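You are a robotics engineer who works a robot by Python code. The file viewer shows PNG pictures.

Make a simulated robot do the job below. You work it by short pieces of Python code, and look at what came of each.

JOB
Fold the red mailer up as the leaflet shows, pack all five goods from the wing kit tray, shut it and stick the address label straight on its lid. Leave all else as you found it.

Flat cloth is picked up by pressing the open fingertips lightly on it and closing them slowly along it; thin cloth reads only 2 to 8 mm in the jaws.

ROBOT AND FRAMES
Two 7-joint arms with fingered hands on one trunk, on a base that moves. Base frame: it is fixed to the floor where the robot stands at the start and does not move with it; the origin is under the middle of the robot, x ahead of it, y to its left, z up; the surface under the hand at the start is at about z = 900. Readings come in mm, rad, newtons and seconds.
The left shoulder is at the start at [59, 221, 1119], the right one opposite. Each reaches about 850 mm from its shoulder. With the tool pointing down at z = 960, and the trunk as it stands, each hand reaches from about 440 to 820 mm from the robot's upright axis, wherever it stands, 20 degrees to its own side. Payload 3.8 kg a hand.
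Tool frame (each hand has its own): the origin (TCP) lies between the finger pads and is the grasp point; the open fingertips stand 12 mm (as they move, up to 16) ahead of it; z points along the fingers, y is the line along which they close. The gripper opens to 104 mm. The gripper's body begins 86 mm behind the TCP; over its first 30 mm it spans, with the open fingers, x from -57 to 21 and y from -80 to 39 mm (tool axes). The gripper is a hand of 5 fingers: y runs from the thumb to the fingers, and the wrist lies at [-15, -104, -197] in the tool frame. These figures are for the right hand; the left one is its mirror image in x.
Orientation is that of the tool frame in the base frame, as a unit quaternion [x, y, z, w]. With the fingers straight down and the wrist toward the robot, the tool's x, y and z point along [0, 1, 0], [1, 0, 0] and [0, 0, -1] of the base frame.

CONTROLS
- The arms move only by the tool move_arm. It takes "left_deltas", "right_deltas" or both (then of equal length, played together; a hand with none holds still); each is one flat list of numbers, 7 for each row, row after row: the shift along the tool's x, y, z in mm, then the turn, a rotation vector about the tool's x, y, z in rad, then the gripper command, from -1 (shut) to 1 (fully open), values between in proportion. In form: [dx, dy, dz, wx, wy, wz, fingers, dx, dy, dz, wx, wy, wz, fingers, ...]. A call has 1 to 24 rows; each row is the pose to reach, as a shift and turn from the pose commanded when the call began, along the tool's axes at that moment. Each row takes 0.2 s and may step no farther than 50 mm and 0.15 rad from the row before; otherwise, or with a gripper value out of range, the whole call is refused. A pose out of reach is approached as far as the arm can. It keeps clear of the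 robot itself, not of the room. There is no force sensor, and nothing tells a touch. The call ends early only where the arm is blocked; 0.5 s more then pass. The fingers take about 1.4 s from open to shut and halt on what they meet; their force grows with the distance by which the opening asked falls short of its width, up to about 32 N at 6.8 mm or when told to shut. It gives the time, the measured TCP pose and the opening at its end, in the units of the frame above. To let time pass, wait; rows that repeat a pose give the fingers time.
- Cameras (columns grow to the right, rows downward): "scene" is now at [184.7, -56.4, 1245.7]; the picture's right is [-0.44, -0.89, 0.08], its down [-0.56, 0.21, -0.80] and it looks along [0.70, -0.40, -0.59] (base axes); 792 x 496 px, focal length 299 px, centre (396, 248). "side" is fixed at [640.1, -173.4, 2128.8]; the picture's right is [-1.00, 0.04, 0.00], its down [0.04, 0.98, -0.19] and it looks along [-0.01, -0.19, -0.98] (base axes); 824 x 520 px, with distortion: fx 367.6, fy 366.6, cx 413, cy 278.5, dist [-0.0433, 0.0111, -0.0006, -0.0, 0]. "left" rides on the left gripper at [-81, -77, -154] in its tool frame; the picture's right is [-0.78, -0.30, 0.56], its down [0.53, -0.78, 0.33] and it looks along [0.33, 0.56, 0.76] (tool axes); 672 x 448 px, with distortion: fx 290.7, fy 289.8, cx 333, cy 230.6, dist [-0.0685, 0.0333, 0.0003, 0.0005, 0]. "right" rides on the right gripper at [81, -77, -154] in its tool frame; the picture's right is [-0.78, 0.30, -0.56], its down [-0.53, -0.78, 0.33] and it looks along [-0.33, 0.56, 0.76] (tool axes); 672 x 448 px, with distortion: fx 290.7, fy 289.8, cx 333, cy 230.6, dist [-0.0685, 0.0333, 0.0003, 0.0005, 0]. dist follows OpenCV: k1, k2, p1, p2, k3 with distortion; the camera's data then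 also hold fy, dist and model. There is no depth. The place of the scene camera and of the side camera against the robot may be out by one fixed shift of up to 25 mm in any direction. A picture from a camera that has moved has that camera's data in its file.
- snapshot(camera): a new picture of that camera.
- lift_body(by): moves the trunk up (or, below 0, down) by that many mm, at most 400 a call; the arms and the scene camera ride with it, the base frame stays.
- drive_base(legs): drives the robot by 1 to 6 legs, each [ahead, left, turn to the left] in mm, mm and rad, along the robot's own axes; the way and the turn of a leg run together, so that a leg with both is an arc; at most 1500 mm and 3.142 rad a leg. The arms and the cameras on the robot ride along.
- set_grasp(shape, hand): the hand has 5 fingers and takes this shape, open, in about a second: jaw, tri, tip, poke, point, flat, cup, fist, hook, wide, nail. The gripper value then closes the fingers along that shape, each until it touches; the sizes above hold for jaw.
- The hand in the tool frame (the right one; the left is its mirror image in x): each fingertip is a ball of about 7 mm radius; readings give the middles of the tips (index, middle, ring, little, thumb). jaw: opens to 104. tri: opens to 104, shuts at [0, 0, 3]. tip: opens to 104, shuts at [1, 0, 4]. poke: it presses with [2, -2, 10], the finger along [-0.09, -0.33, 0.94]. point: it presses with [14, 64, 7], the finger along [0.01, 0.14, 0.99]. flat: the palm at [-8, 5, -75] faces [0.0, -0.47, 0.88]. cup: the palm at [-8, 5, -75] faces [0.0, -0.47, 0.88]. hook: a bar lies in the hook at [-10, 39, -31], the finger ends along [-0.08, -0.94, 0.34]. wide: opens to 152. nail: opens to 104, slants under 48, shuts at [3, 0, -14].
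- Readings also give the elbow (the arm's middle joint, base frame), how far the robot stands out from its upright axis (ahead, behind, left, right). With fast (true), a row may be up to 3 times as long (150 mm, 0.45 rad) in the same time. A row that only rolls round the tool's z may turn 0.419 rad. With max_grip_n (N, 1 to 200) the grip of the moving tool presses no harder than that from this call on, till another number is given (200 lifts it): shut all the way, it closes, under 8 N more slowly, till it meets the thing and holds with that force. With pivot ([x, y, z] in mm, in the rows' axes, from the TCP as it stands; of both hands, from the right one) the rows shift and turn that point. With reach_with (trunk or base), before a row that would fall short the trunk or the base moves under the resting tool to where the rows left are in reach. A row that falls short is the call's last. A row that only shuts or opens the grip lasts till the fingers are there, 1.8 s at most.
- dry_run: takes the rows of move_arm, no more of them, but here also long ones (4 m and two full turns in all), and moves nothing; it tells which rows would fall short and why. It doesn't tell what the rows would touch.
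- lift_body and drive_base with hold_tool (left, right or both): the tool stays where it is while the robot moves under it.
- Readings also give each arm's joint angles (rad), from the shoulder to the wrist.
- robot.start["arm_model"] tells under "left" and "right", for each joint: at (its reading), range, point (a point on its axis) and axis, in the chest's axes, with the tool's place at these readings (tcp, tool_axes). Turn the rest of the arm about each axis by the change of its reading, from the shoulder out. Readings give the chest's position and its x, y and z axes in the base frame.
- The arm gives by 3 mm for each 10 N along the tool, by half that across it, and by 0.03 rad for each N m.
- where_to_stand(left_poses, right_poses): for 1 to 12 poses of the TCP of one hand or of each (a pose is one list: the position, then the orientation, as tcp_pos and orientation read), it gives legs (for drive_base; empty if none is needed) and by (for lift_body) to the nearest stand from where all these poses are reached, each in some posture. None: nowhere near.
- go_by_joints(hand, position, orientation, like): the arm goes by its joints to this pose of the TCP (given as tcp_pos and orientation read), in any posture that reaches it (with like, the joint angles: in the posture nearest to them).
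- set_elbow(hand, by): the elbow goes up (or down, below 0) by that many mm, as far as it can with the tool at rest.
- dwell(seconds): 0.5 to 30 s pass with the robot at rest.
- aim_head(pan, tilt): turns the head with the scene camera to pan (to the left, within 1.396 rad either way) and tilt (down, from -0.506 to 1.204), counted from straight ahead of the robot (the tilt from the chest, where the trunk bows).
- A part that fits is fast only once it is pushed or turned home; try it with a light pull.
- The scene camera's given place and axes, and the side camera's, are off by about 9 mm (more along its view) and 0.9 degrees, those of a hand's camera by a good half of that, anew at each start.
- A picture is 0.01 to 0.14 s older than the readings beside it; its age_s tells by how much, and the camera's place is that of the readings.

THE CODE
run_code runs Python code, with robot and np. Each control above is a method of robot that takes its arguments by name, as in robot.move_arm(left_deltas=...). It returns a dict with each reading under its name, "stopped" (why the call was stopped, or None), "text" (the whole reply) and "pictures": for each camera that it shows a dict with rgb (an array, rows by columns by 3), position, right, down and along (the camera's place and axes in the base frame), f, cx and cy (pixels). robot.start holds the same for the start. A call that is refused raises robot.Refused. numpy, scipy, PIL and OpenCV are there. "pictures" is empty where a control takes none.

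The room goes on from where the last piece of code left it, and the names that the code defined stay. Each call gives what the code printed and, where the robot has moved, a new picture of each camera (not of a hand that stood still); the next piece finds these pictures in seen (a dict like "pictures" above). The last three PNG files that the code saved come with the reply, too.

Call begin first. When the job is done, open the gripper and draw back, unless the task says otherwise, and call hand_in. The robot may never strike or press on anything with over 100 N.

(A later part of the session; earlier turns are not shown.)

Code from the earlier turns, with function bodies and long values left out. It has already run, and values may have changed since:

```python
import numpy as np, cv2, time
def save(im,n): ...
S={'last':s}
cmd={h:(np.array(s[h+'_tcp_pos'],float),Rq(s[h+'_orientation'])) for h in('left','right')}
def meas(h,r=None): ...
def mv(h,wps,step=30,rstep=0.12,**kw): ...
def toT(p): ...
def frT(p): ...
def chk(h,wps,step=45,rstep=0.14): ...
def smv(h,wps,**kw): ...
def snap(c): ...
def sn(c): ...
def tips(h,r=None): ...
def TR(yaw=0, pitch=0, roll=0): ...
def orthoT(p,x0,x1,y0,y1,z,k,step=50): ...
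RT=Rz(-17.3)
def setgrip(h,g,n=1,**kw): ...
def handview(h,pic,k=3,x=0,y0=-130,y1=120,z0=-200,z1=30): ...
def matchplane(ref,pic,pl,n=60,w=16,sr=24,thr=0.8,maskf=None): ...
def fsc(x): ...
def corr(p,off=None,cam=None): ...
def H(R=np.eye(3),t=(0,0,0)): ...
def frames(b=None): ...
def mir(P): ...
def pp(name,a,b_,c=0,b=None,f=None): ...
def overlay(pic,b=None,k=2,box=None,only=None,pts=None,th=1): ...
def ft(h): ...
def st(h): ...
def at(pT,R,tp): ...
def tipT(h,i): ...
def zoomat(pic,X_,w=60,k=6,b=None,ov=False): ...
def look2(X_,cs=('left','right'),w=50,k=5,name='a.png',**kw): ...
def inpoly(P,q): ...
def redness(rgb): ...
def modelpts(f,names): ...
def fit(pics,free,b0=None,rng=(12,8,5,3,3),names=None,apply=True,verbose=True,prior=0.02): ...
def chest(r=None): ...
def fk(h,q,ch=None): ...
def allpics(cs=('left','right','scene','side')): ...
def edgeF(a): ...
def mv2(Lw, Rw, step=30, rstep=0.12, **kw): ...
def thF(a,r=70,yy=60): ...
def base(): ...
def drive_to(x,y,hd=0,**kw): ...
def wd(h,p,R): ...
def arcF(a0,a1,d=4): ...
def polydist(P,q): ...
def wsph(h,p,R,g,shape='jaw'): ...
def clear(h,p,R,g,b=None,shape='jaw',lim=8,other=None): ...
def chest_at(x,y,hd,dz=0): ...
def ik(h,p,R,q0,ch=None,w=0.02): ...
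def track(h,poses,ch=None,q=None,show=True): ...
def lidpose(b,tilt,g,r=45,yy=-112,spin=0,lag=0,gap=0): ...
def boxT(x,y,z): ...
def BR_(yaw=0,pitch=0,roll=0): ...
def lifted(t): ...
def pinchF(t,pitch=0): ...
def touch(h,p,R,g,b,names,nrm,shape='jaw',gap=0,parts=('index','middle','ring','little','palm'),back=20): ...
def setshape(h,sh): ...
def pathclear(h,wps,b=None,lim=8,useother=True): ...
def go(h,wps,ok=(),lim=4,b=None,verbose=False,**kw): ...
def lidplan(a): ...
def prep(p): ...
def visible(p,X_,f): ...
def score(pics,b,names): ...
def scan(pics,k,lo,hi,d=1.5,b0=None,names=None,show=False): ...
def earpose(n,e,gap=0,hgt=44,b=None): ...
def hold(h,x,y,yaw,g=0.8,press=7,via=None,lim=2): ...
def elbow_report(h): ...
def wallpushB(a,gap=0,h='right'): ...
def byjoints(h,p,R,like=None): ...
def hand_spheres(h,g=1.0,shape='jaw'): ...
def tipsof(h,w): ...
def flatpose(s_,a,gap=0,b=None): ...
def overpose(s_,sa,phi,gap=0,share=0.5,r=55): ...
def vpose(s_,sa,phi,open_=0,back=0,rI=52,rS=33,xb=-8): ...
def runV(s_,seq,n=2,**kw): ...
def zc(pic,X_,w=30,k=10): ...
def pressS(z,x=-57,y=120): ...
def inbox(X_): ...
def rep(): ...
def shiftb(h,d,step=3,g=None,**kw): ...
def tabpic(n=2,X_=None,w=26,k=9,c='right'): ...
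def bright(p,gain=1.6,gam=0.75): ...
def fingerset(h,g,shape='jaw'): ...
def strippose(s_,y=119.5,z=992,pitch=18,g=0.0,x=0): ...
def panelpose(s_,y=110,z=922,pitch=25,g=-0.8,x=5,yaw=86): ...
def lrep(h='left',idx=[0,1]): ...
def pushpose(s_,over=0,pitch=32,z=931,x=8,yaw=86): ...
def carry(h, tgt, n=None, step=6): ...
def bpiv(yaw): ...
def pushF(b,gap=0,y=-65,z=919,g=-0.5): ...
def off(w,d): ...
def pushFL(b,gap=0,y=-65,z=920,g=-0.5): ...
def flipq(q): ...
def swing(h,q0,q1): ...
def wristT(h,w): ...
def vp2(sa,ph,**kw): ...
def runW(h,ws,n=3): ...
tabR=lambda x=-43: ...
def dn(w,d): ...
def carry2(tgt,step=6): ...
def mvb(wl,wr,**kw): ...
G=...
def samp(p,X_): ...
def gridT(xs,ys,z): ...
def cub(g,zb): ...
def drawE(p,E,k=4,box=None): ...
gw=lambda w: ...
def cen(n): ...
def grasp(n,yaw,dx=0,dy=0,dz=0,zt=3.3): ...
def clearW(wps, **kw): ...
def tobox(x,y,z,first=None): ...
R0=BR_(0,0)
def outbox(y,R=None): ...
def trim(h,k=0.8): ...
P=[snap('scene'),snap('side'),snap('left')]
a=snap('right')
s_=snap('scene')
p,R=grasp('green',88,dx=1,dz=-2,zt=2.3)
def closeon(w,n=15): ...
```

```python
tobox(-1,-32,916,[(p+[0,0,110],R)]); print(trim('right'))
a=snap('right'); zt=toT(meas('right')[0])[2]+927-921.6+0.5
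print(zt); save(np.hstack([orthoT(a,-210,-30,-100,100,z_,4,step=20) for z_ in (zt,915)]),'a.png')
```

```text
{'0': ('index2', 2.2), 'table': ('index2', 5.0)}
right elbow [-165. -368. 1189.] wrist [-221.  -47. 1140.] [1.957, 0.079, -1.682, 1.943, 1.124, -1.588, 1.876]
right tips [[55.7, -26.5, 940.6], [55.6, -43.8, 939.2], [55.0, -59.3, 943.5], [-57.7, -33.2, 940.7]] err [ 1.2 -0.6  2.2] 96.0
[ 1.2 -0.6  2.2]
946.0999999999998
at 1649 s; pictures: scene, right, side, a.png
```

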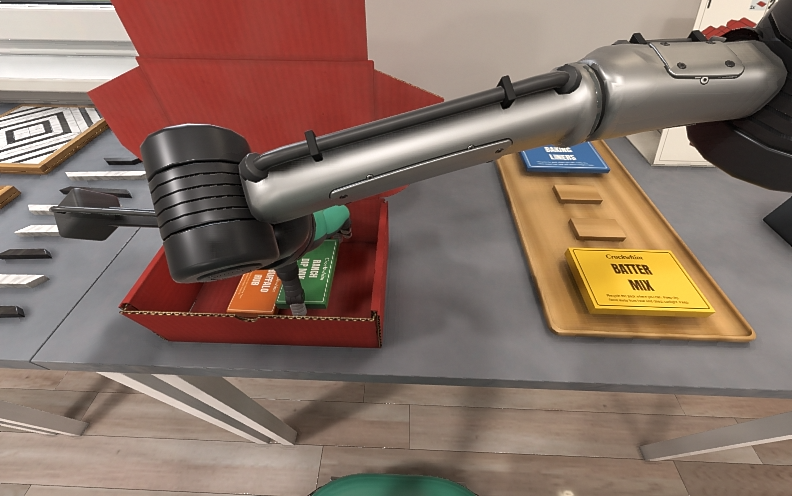

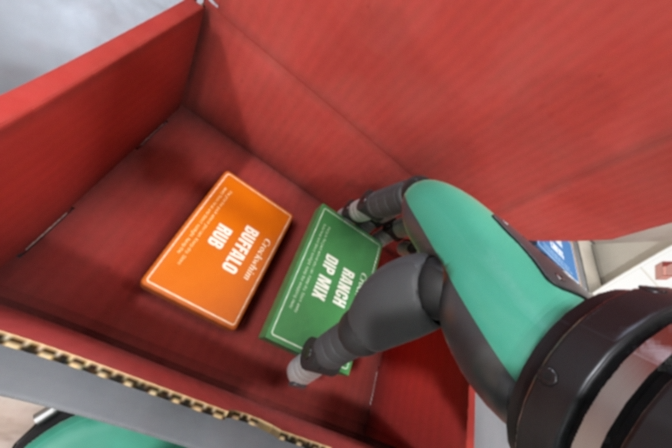

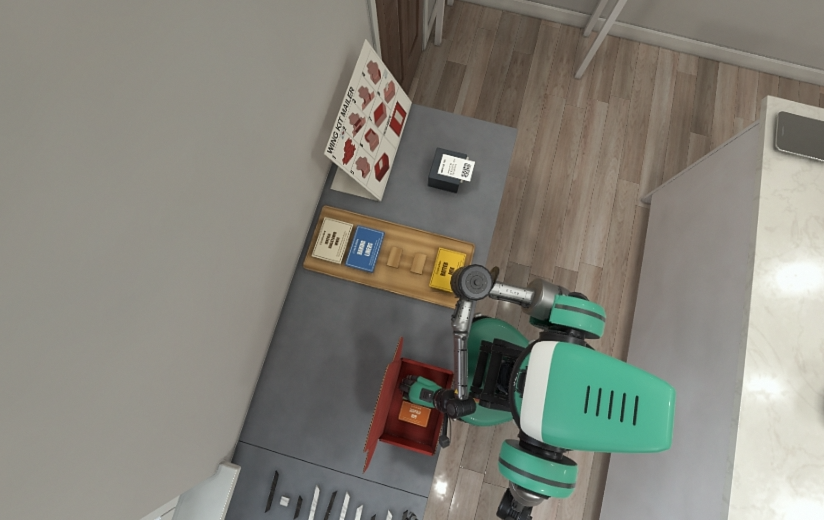

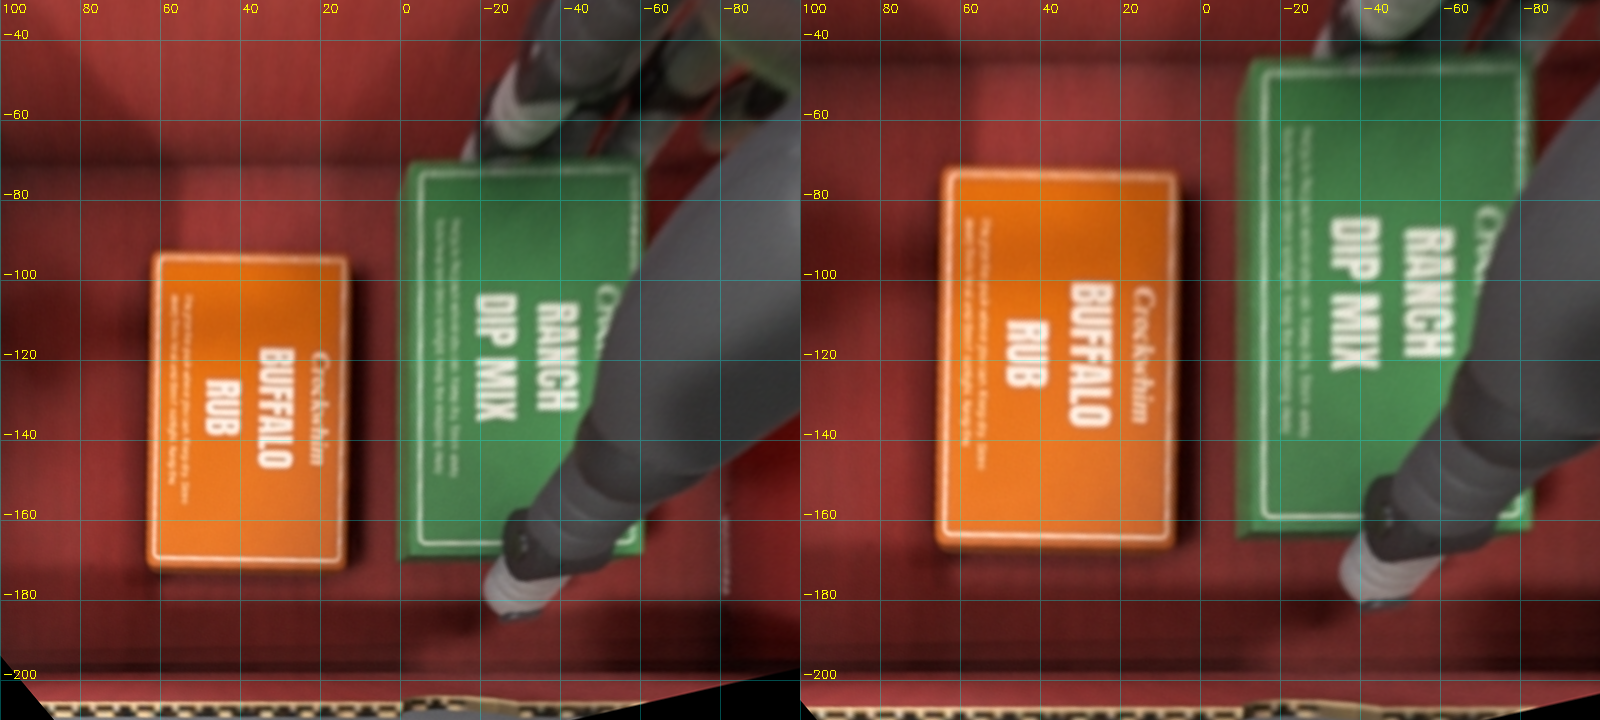

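```python
smv('right',[(boxT(-1,-32,920),R0),(boxT(-1,-32,913.3),R0)],step=6,verbose=False); print(lrep('right',[0,1,2,4]))
def release(w):
    setgrip('right',gw(w),4,verbose=False); print('open',S['last']['right_width'])
release(110)
outbox(-32)
p,R=grasp('yellow',0,dz=-1.5,zt=2.3); print(toT(p),round(wd('right',p,R)),round(wd('right',p+[0,0,60],R)))
print(chk('right',[(p+[0,0,110],R),(p,R)]))
s_=snap('scene'); save(orthoT(s_,-210,-30,-100,100,915,4,step=20),'a.png')
```

```text
right tips [[54.8, -25.1, 911.7], [53.2, -42.5, 910.2], [53.0, -58.0, 915.2], [-57.5, -31.9, 910.5]] err [-0.7  0.7  1. ]
open 108.2
[-107.   -444.5   923.15] 258 262
(True, 'every row is in reach\nright fingertips at the last pose, as now bent (base frame): [[571.0, -448.0, 918.0], [569.0, -465.0, 919.0], [564.0, -481.0, 922.0], [558.0, -495.0, 943.0], [453.0, -418.0, 921.0]]')
at 1656 s; pictures: scene, right, side, a.png
```

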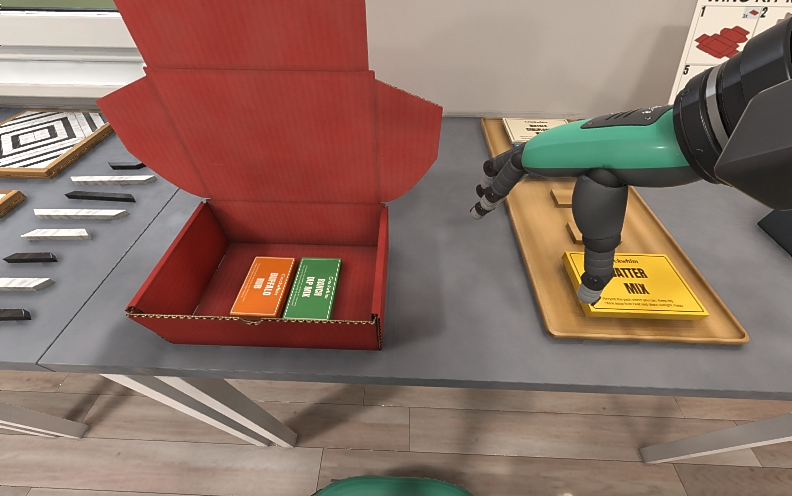

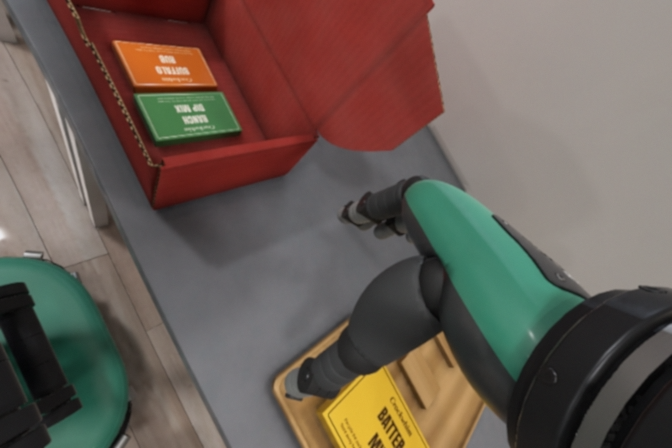

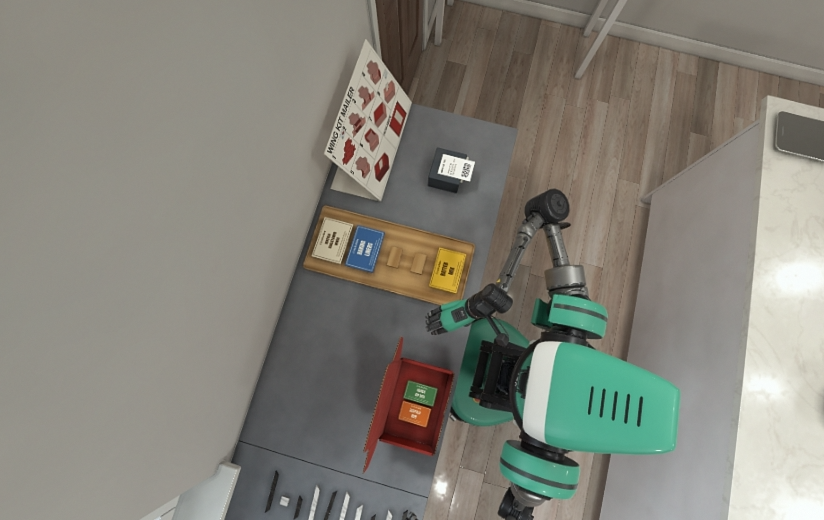

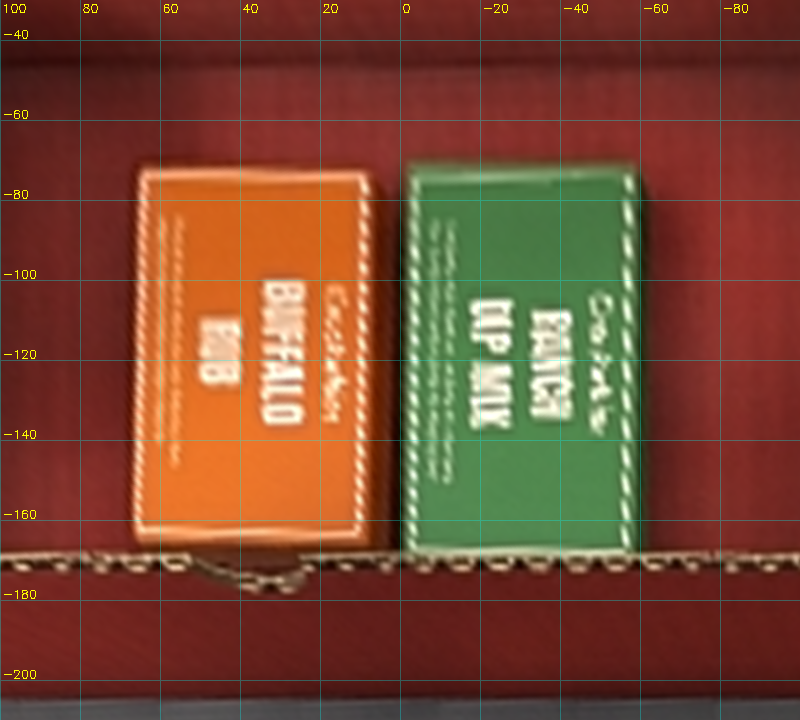

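```python
drive_to(-555,-150,0)
smv('right',[(p+[0,0,110],R,gw(112)),(p+[0,0,25],R,gw(112))],verbose=False); print(trim('right')); elbow_report('right')
a=snap('right'); save(orthoT(a,-175,-35,-540,-360,929,5,step=20),'a.png')
smv('right',[(p,R,gw(112))],step=8,verbose=False); print(trim('right')); print(toT(tips('right'))[[0,1,2,4]].round(1).tolist())
closeon(96)
smv('right',[(p+[0,0,30],R)],step=5,verbose=False); print(S['last']['right_width'],ft('right')[[0,1,4]].tolist())
save(zc(snap('scene'),p+[0,0,20],90,5),'b.png')
```

```text
base [-555.6 -155.1    0.3] None
[-1.2 -0.1  1.5]
right elbow [-469. -665. 1135.] wrist [-211. -460. 1145.] [1.564, 1.566, -1.37, 2.328, 1.121, -1.145, 0.862]
[-0.3  0.7 -0.2]
[[-47.6, -438.7, 920.5], [-44.5, -455.3, 920.6], [-44.8, -472.1, 925.6], [-169.8, -443.8, 922.3]]
96.0 [[-51.6, -439.7, 918.9], [-55.4, -457.0, 919.4], [-54.8, -473.7, 923.2], [-162.3, -445.6, 919.1]]
96.1 [[5.3, 55.4, 3.5], [-10.4, 51.2, 4.1], [0.6, -54.8, 3.3]]
at 1666 s; pictures: scene, right, left, side, a.png, b.png
```

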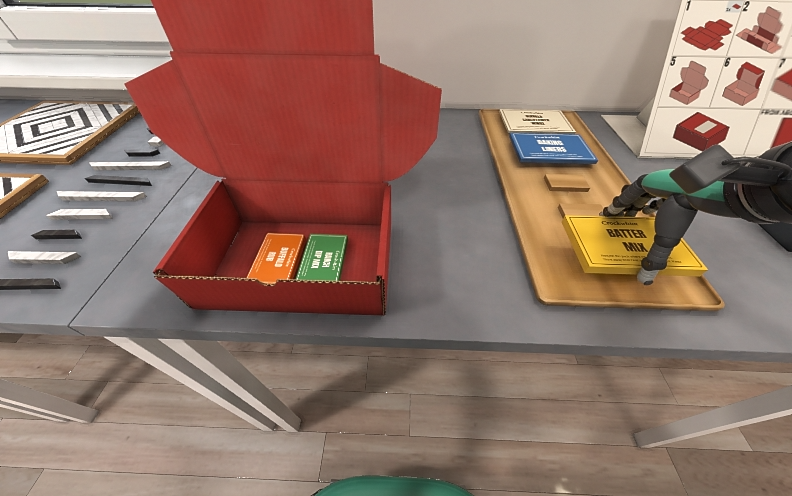

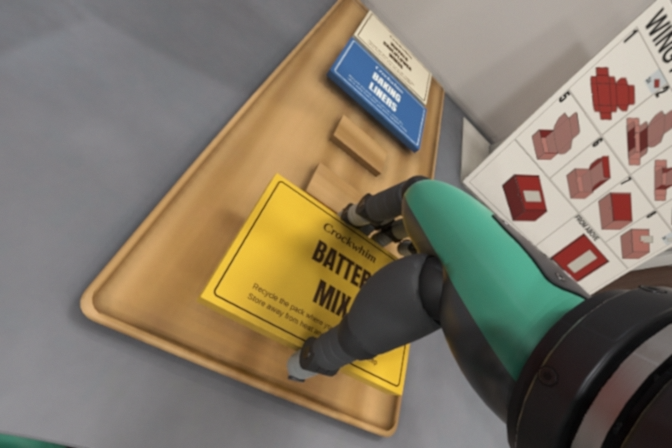

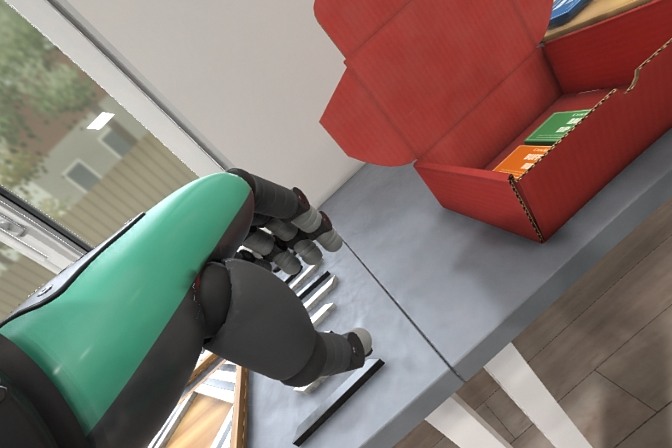

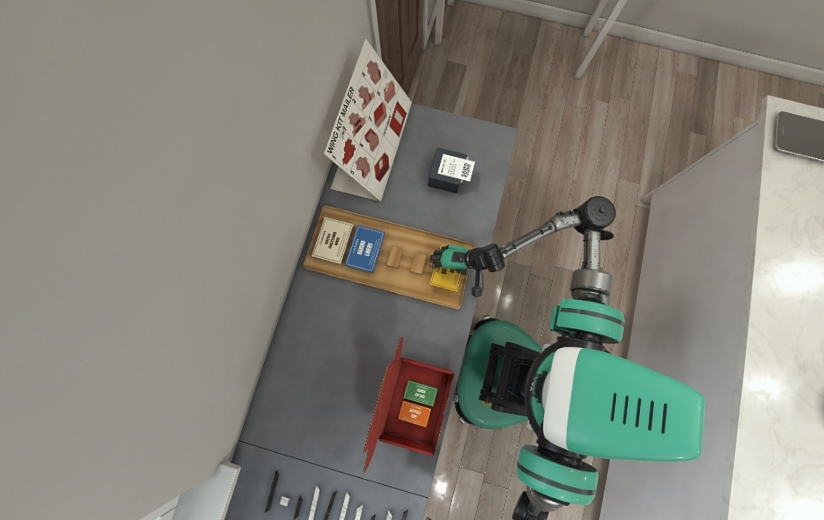

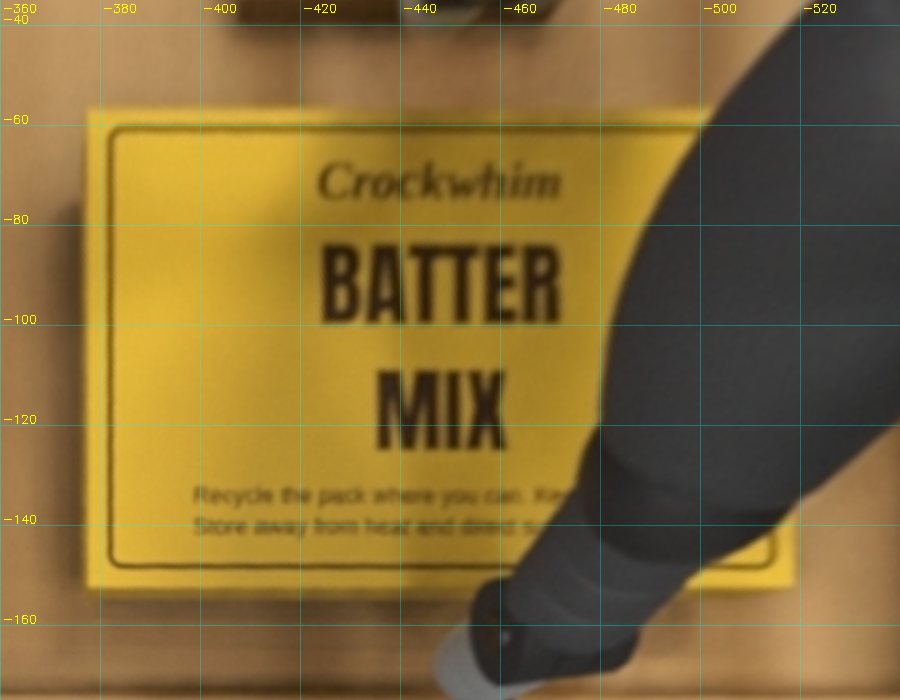

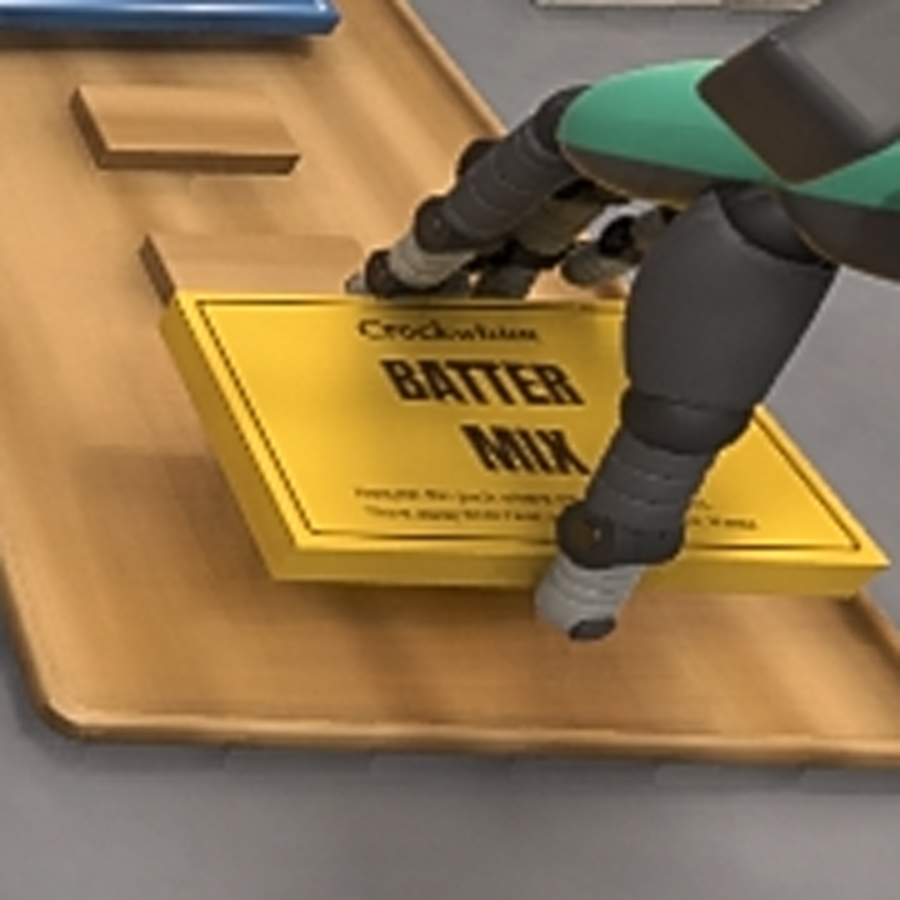

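```python
def tobox(x,y,z,first=None):
    R0=BR_(0,0); wps=(first or [])+[(frT((-140,-260,1045)),TR(10,0)),(boxT(-12,-60,1045),R0),(boxT(x-3,y,1030),R0),(boxT(x,y,z+25),R0)]
    print(clearW(wps+[(boxT(x,y,z),R0)])); smv('right',wps,step=25,rstep=0.11,verbose=False); print(trim('right')); print(lrep('right',[0,1,2,4]),S['last']['right_width'])
tobox(-3,4,923.3,[(p+[0,0,110],R)])
assert S['last']['right_width']>92
a=snap('right'); save(orthoT(a,-210,-30,-100,100,toT(meas('right')[0])[2]+6,4,step=20),'a.png')
smv('right',[(boxT(-3,4,929),R0),(boxT(-3,4,923.3),R0)],step=6,verbose=False); print(lrep('right',[0,1,2,4]))
release(108)
outbox(4)
```

```text
{}
[1.  0.1 0. ]
right tips [[51.6, 10.2, 945.1], [48.8, -7.1, 942.9], [50.1, -24.8, 947.6], [-55.7, 4.0, 945.1]] err [1.1 0.1 0.1] 95.0
right tips [[51.9, 8.9, 922.5], [47.5, -7.5, 920.9], [48.8, -25.1, 925.7], [-57.1, 3.6, 922.9]] err [-0.2 -0.2  3. ]
open 106.0
at 1680 s; pictures: scene, right, side, a.png
```

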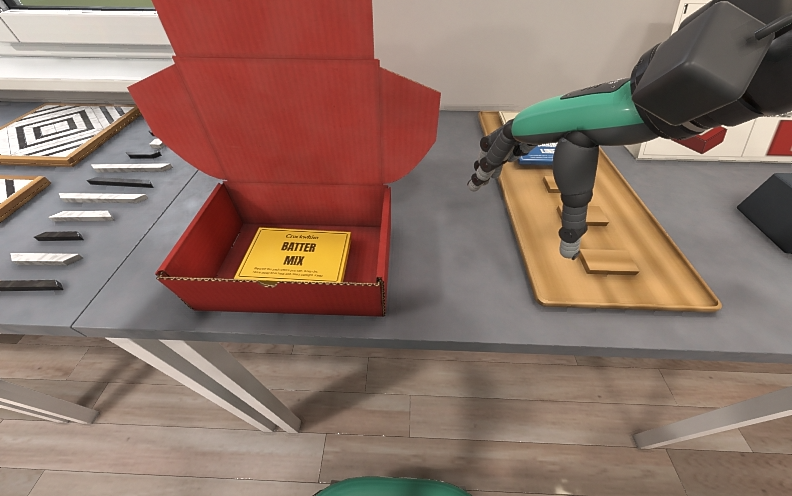

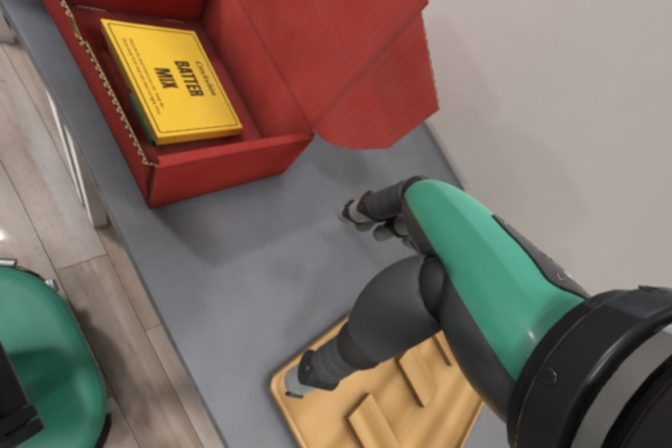

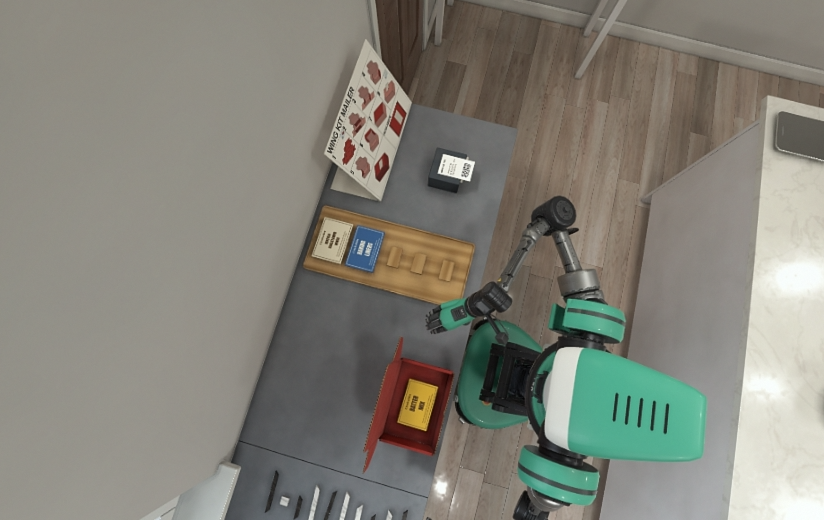

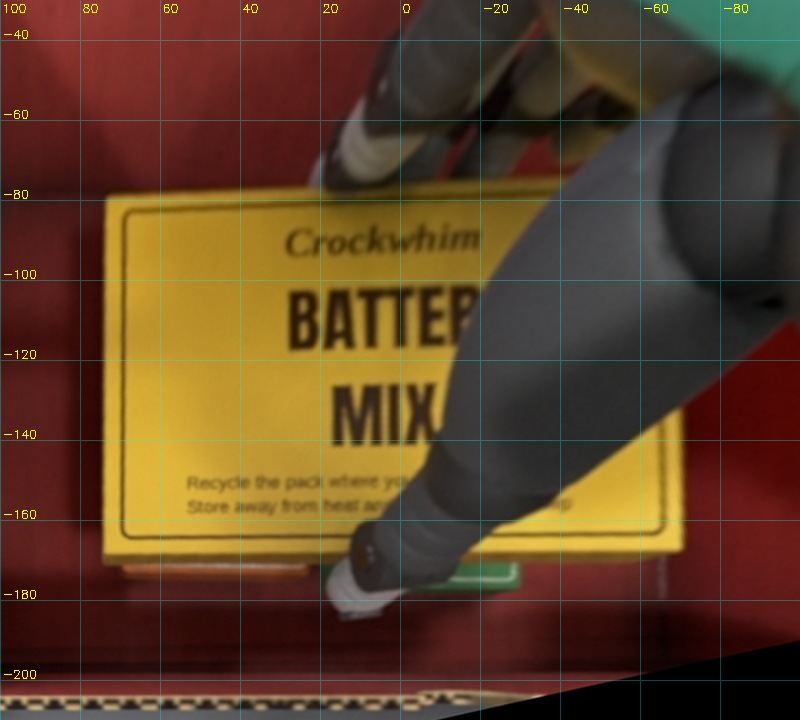

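```python
smv('right',[(frT((-20,-440,1030)),TR(0,0),gw(112))],verbose=False)
drive_to(-490,-200,0); elbow_report('right'); print(toT(cmd['left'][0]))
ps=[]
for q in ((190,-520,1000),(260,-525,985)):
    w=(frT(q),TR(0,8),gw(112)); print(round(wd('right',*w[:2]))); smv('right',[w],verbose=False); ps.append(snap('right'))
elbow_report('right')
save(np.hstack([orthoT(ps[0],40,270,-540,-350,915.7,3.5,step=20),orthoT(ps[1],170,400,-540,-350,923.5,3.5,step=20)]),'a.png')
save(np.hstack([orthoT(ps[0],110,270,-540,-350,923.5,4,step=20),orthoT(ps[1],230,390,-540,-350,920.5,4,step=20)]),'b.png')
```

```text
base [-487.2 -196.7   -0.1] None
right elbow [-320. -689. 1141.] wrist [ -60. -505. 1227.] [1.705, 1.26, -1.276, 1.963, 1.258, -1.328, 0.712]
[-177.382  241.04  1051.7  ]
509
580
right elbow [-196. -585. 1125.] wrist [ 127. -538. 1170.] [1.641, 0.698, -1.283, 0.962, 1.182, -0.963, 0.288]
at 1686 s; pictures: scene, right, left, side, a.png, b.png
```

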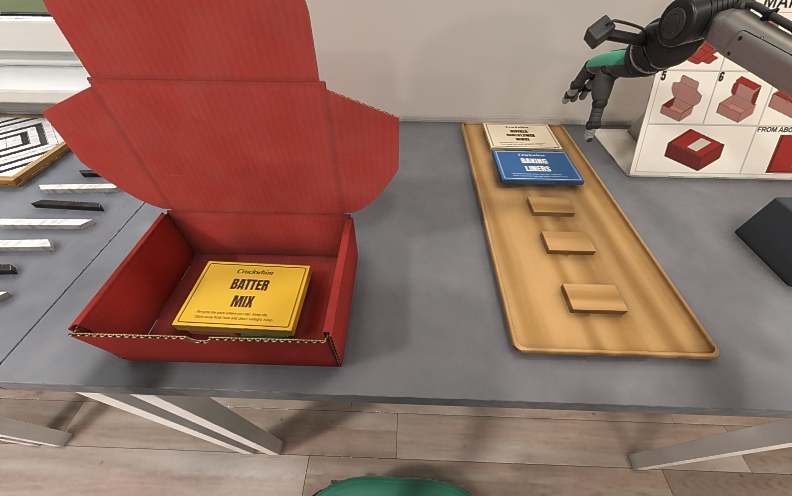

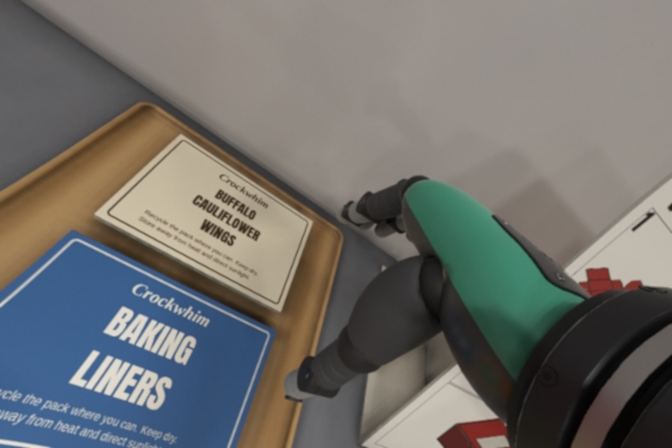

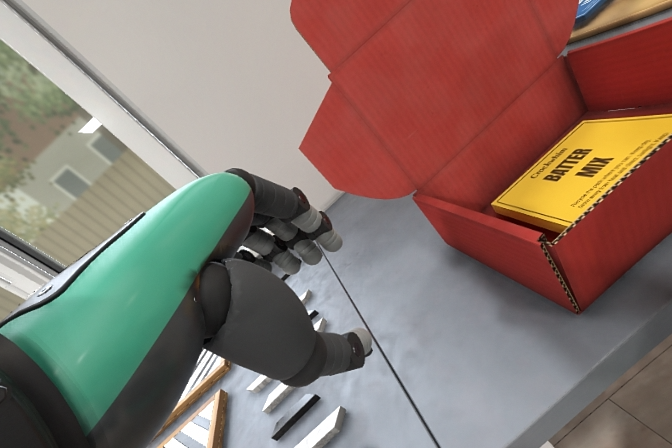

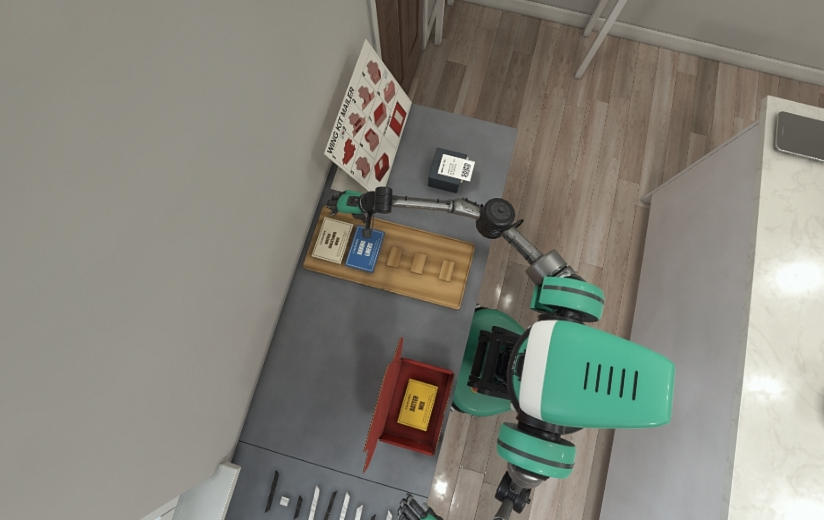

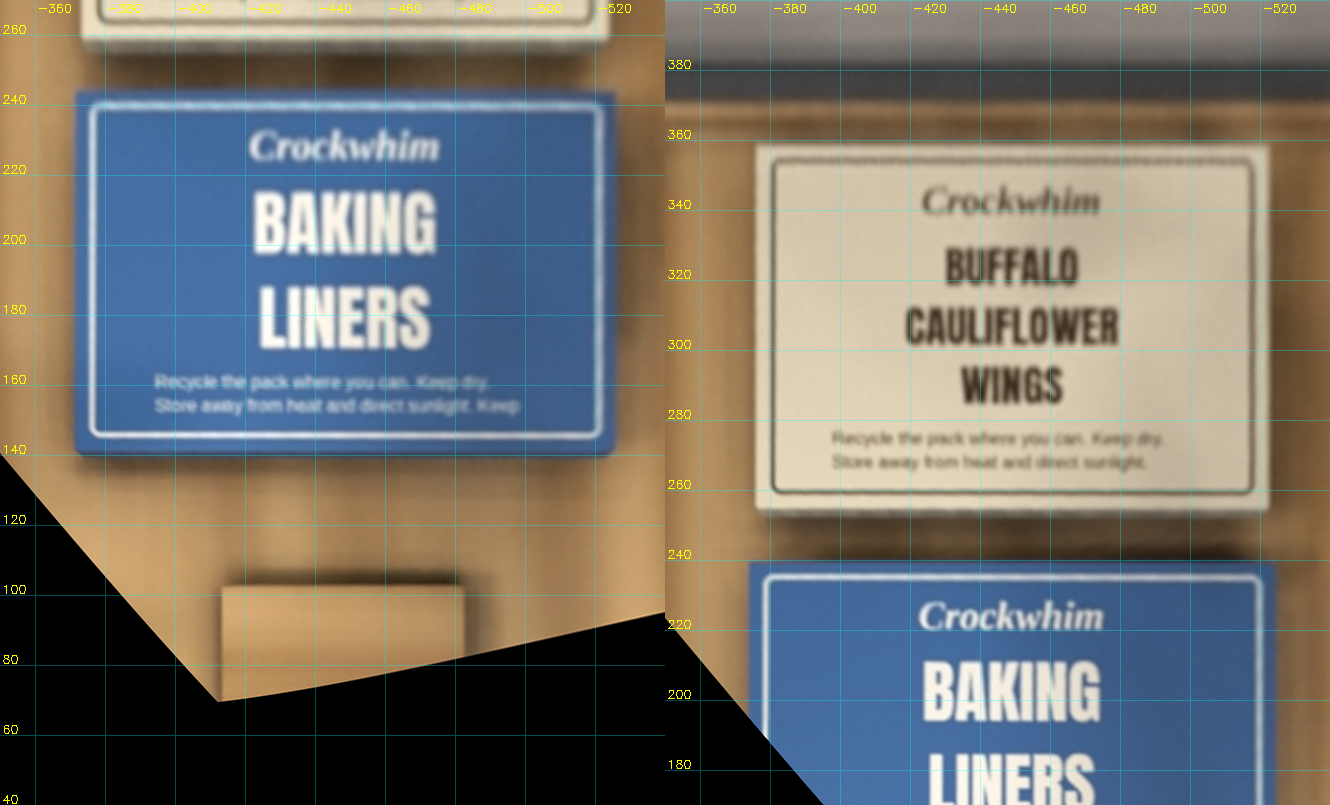

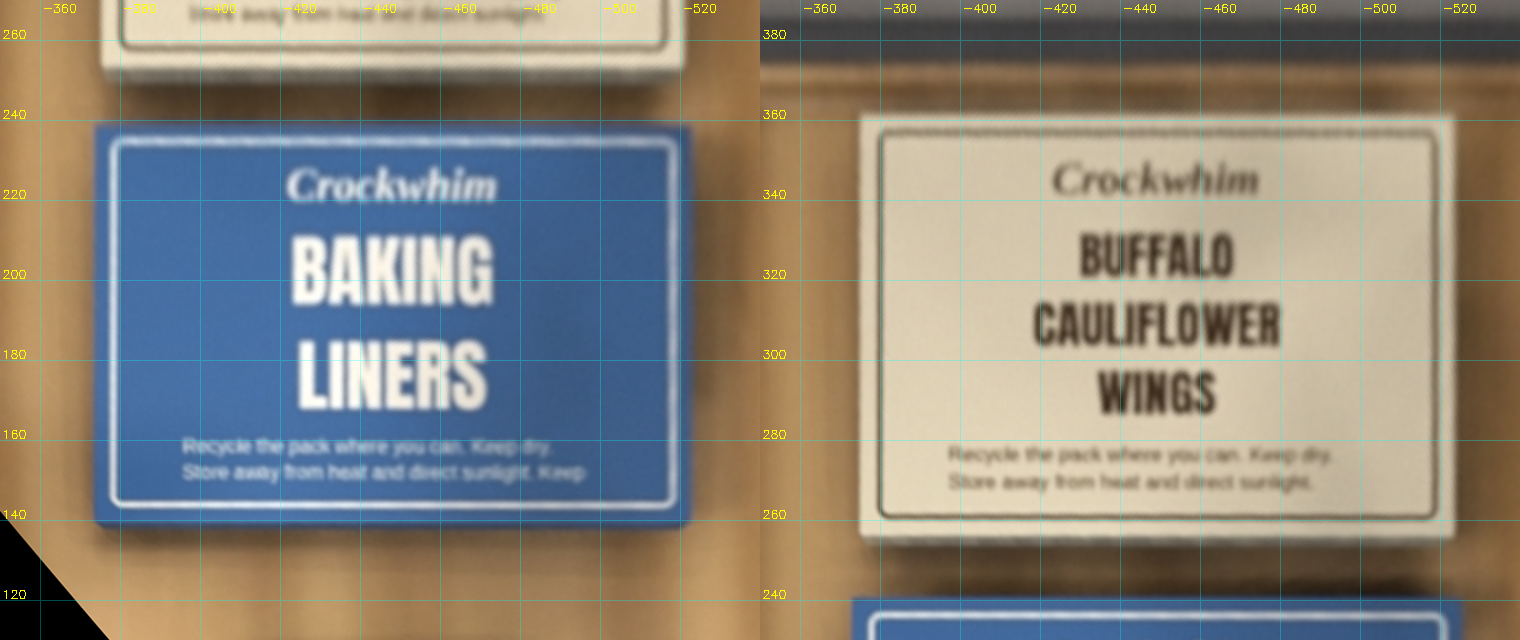

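```python
G['blue']=[139.5,239.3,-522.5,-373.7,923.5]; G['beige']=[256,361,-523,-375,920.5]
R=TR(0,0); yb=-445.5
smv('right',[(frT((185,yb,985)),R,gw(112)),(frT((185,yb,940)),R,gw(112))],step=15,verbose=False); print(trim('right')); 
t=toT(tips('right')); print(t[[0,1,2,4]].round(1).tolist()); dx=247.5-t[[0,1],0].mean(); print(dx)
x0=185+dx
smv('right',[(frT((x0,yb,932)),R),(frT((x0,yb,925)),R)],step=4,verbose=False); print(toT(tips('right'))[[0,1,2,4]].round(1).tolist())
smv('right',[(frT((x0-13.5,yb,925)),R)],step=3,verbose=False); print(toT(tips('right'))[[0,1,2,4]].round(1).tolist())
smv('right',[(frT((x0-8,yb,925)),R)],step=3,verbose=False)
a=snap('right'); s_=snap('scene')
save(np.hstack([orthoT(a,100,270,-540,-350,923.5,4,step=20),orthoT(s_,100,270,-540,-350,923.5,4,step=20)]),'b.png')
```

```text
[-1.6  0.7  1. ]
[[241.3, -438.4, 937.3], [246.0, -455.8, 938.8], [247.5, -471.1, 942.9], [120.3, -443.8, 941.1]]
3.864799007298643
[[245.8, -439.9, 922.0], [250.4, -457.3, 923.5], [252.0, -472.6, 927.6], [124.8, -445.3, 925.8]]
[[234.8, -439.1, 923.9], [238.1, -456.9, 923.7], [239.7, -472.2, 927.8], [112.5, -444.8, 926.0]]
at 1693 s; pictures: scene, right, side, b.png
```

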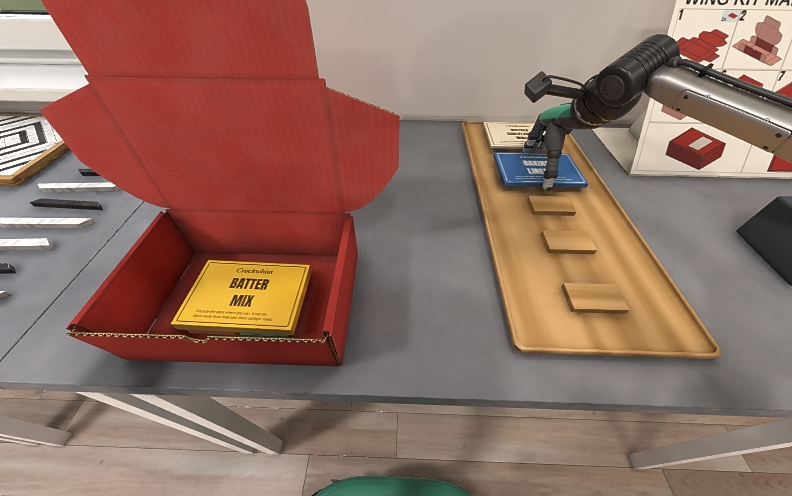

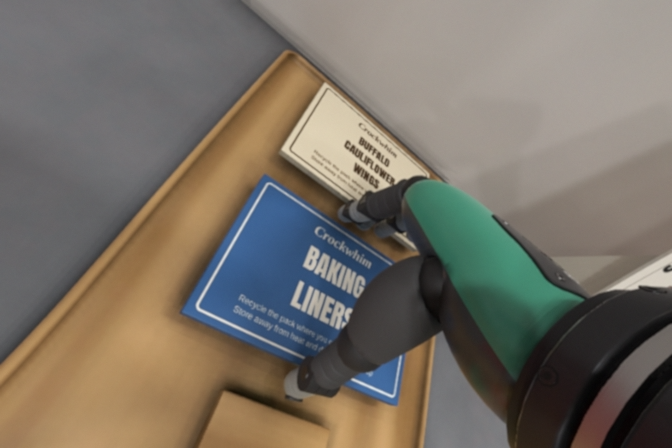

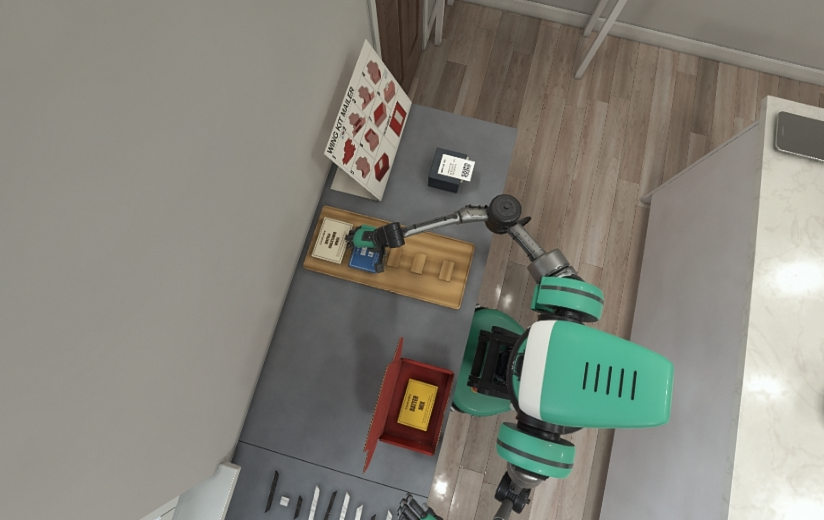

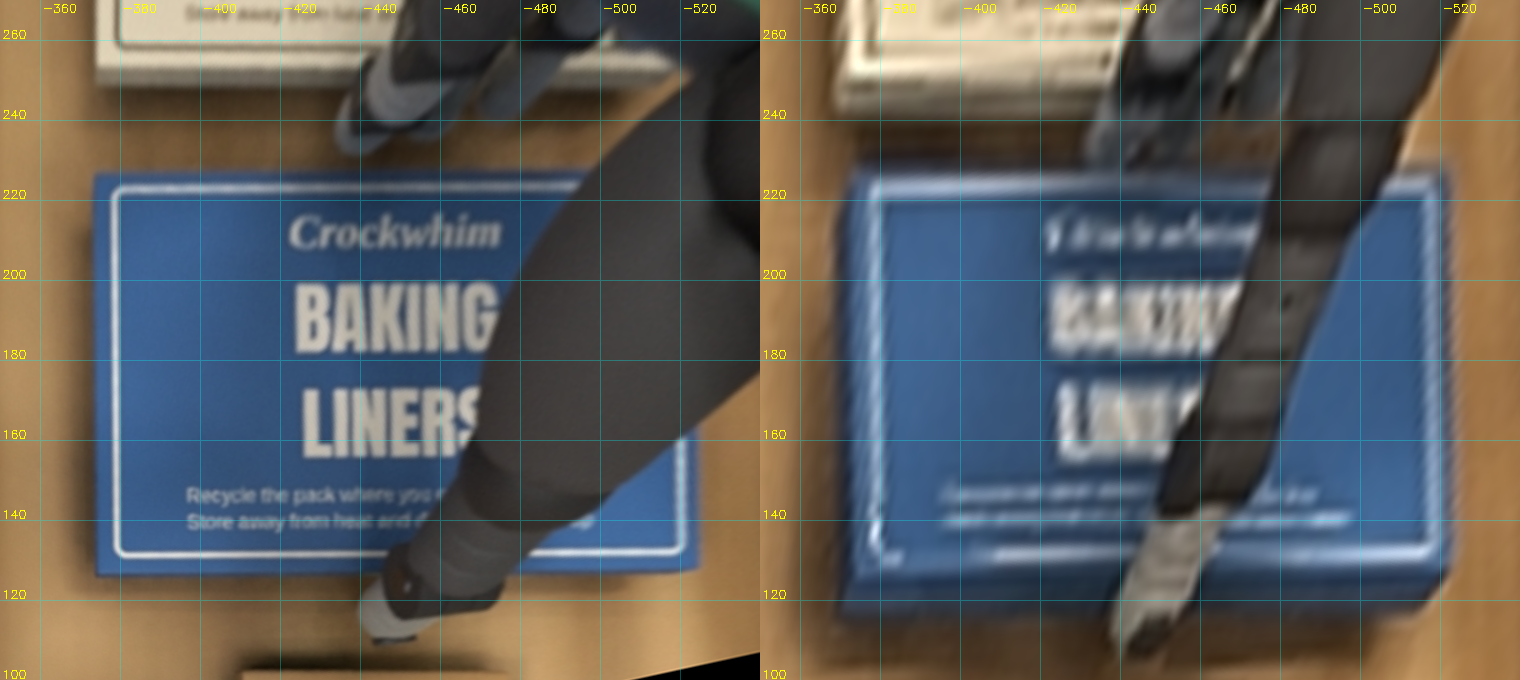

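```python
smv('right',[(frT((178,yb,925)),R),(frT((178,yb,921.7)),R)],step=3,verbose=False); print(trim('right'),toT(tips('right'))[[0,1,2,4]].round(1).tolist())
closeon(100)
p=cmd['right'][0].copy()
smv('right',[(p+[0,0,30],R)],step=5,verbose=False); print(S['last']['right_width'],ft('right')[[0,1,4]].tolist())
save(zc(snap('scene'),p+[0,0,20],50,8),'b.png')
```

```text
[-0.5 -0.3 -0.5] [[236.3, -439.1, 919.6], [239.5, -455.8, 920.6], [241.1, -471.1, 924.7], [113.8, -443.8, 922.9]]
94.1 [[230.8, -439.6, 919.0], [231.6, -457.2, 918.8], [232.1, -473.6, 923.1], [121.5, -445.4, 920.0]]
94.0 [[5.9, 51.8, 3.3], [-11.1, 53.7, 4.1], [-0.7, -56.4, 2.4]]
at 1698 s; pictures: scene, right, side, b.png
```

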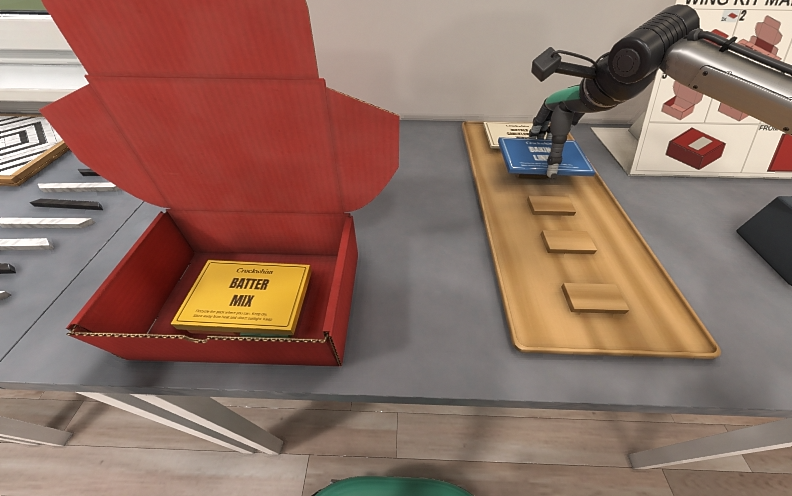

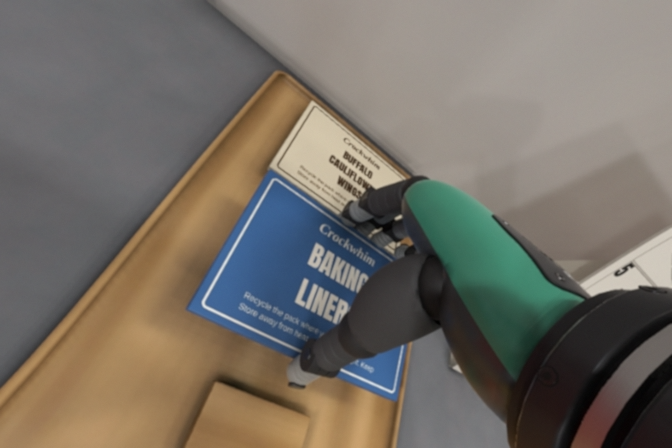

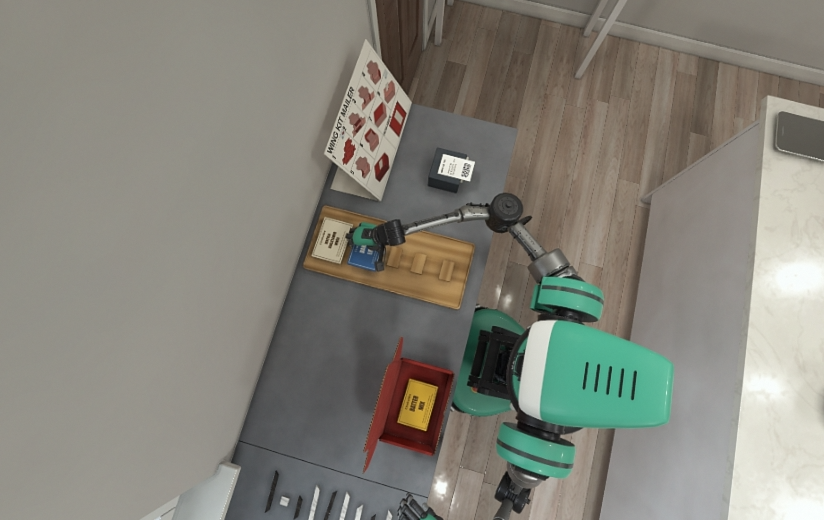

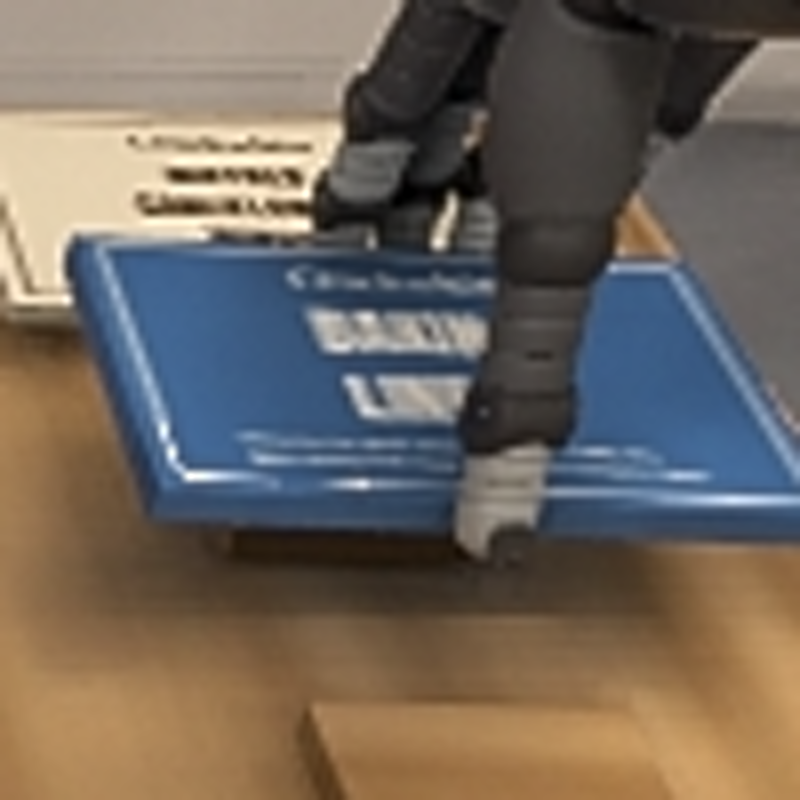

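```python
smv('right',[(p+[0,0,90],R),(frT((-20,-440,1030)),R)],step=20,verbose=False); print(S['last']['right_width'])
drive_to(-540,-160,0); print(S['last']['right_width'])
P=[snap('scene'),snap('side'),snap('left')]; b=fit(P,['x','y','yaw','F','B','L']); R0=BR_(0,0)
tobox(-2,4,936,[])
assert S['last']['right_width']>91
a=snap('right'); save(orthoT(a,-210,-30,-100,100,toT(meas('right')[0])[2]+2,4,step=20),'a.png')
smv('right',[(boxT(-2,4,942),R0),(boxT(-2,4,936.3),R0)],step=6,verbose=False); print(lrep('right',[0,1,2,4]))
release(112)
outbox(4)
```

```text
93.9
base [-542.8 -161.2   -0.1] None
93.4
{'x': -117.0, 'y': 1.6, 'yaw': 0.1, 'F': 86.6, 'B': 88.9, 'L': -5.3} n 1894 med 0.48
{}
[ 0.6 -1.4 -0.2]
right tips [[49.0, 9.1, 955.7], [51.0, -7.1, 954.5], [50.4, -23.1, 959.0], [-58.5, 2.9, 956.9]] err [-0.1 -0.2 -1.7] 93.9
right tips [[47.0, 10.0, 935.6], [47.6, -5.8, 933.7], [47.6, -22.1, 938.2], [-62.5, 4.5, 937.2]] err [-2.   0.8  3.2]
open 110.2
at 1715 s; pictures: scene, right, left, side, a.png
```

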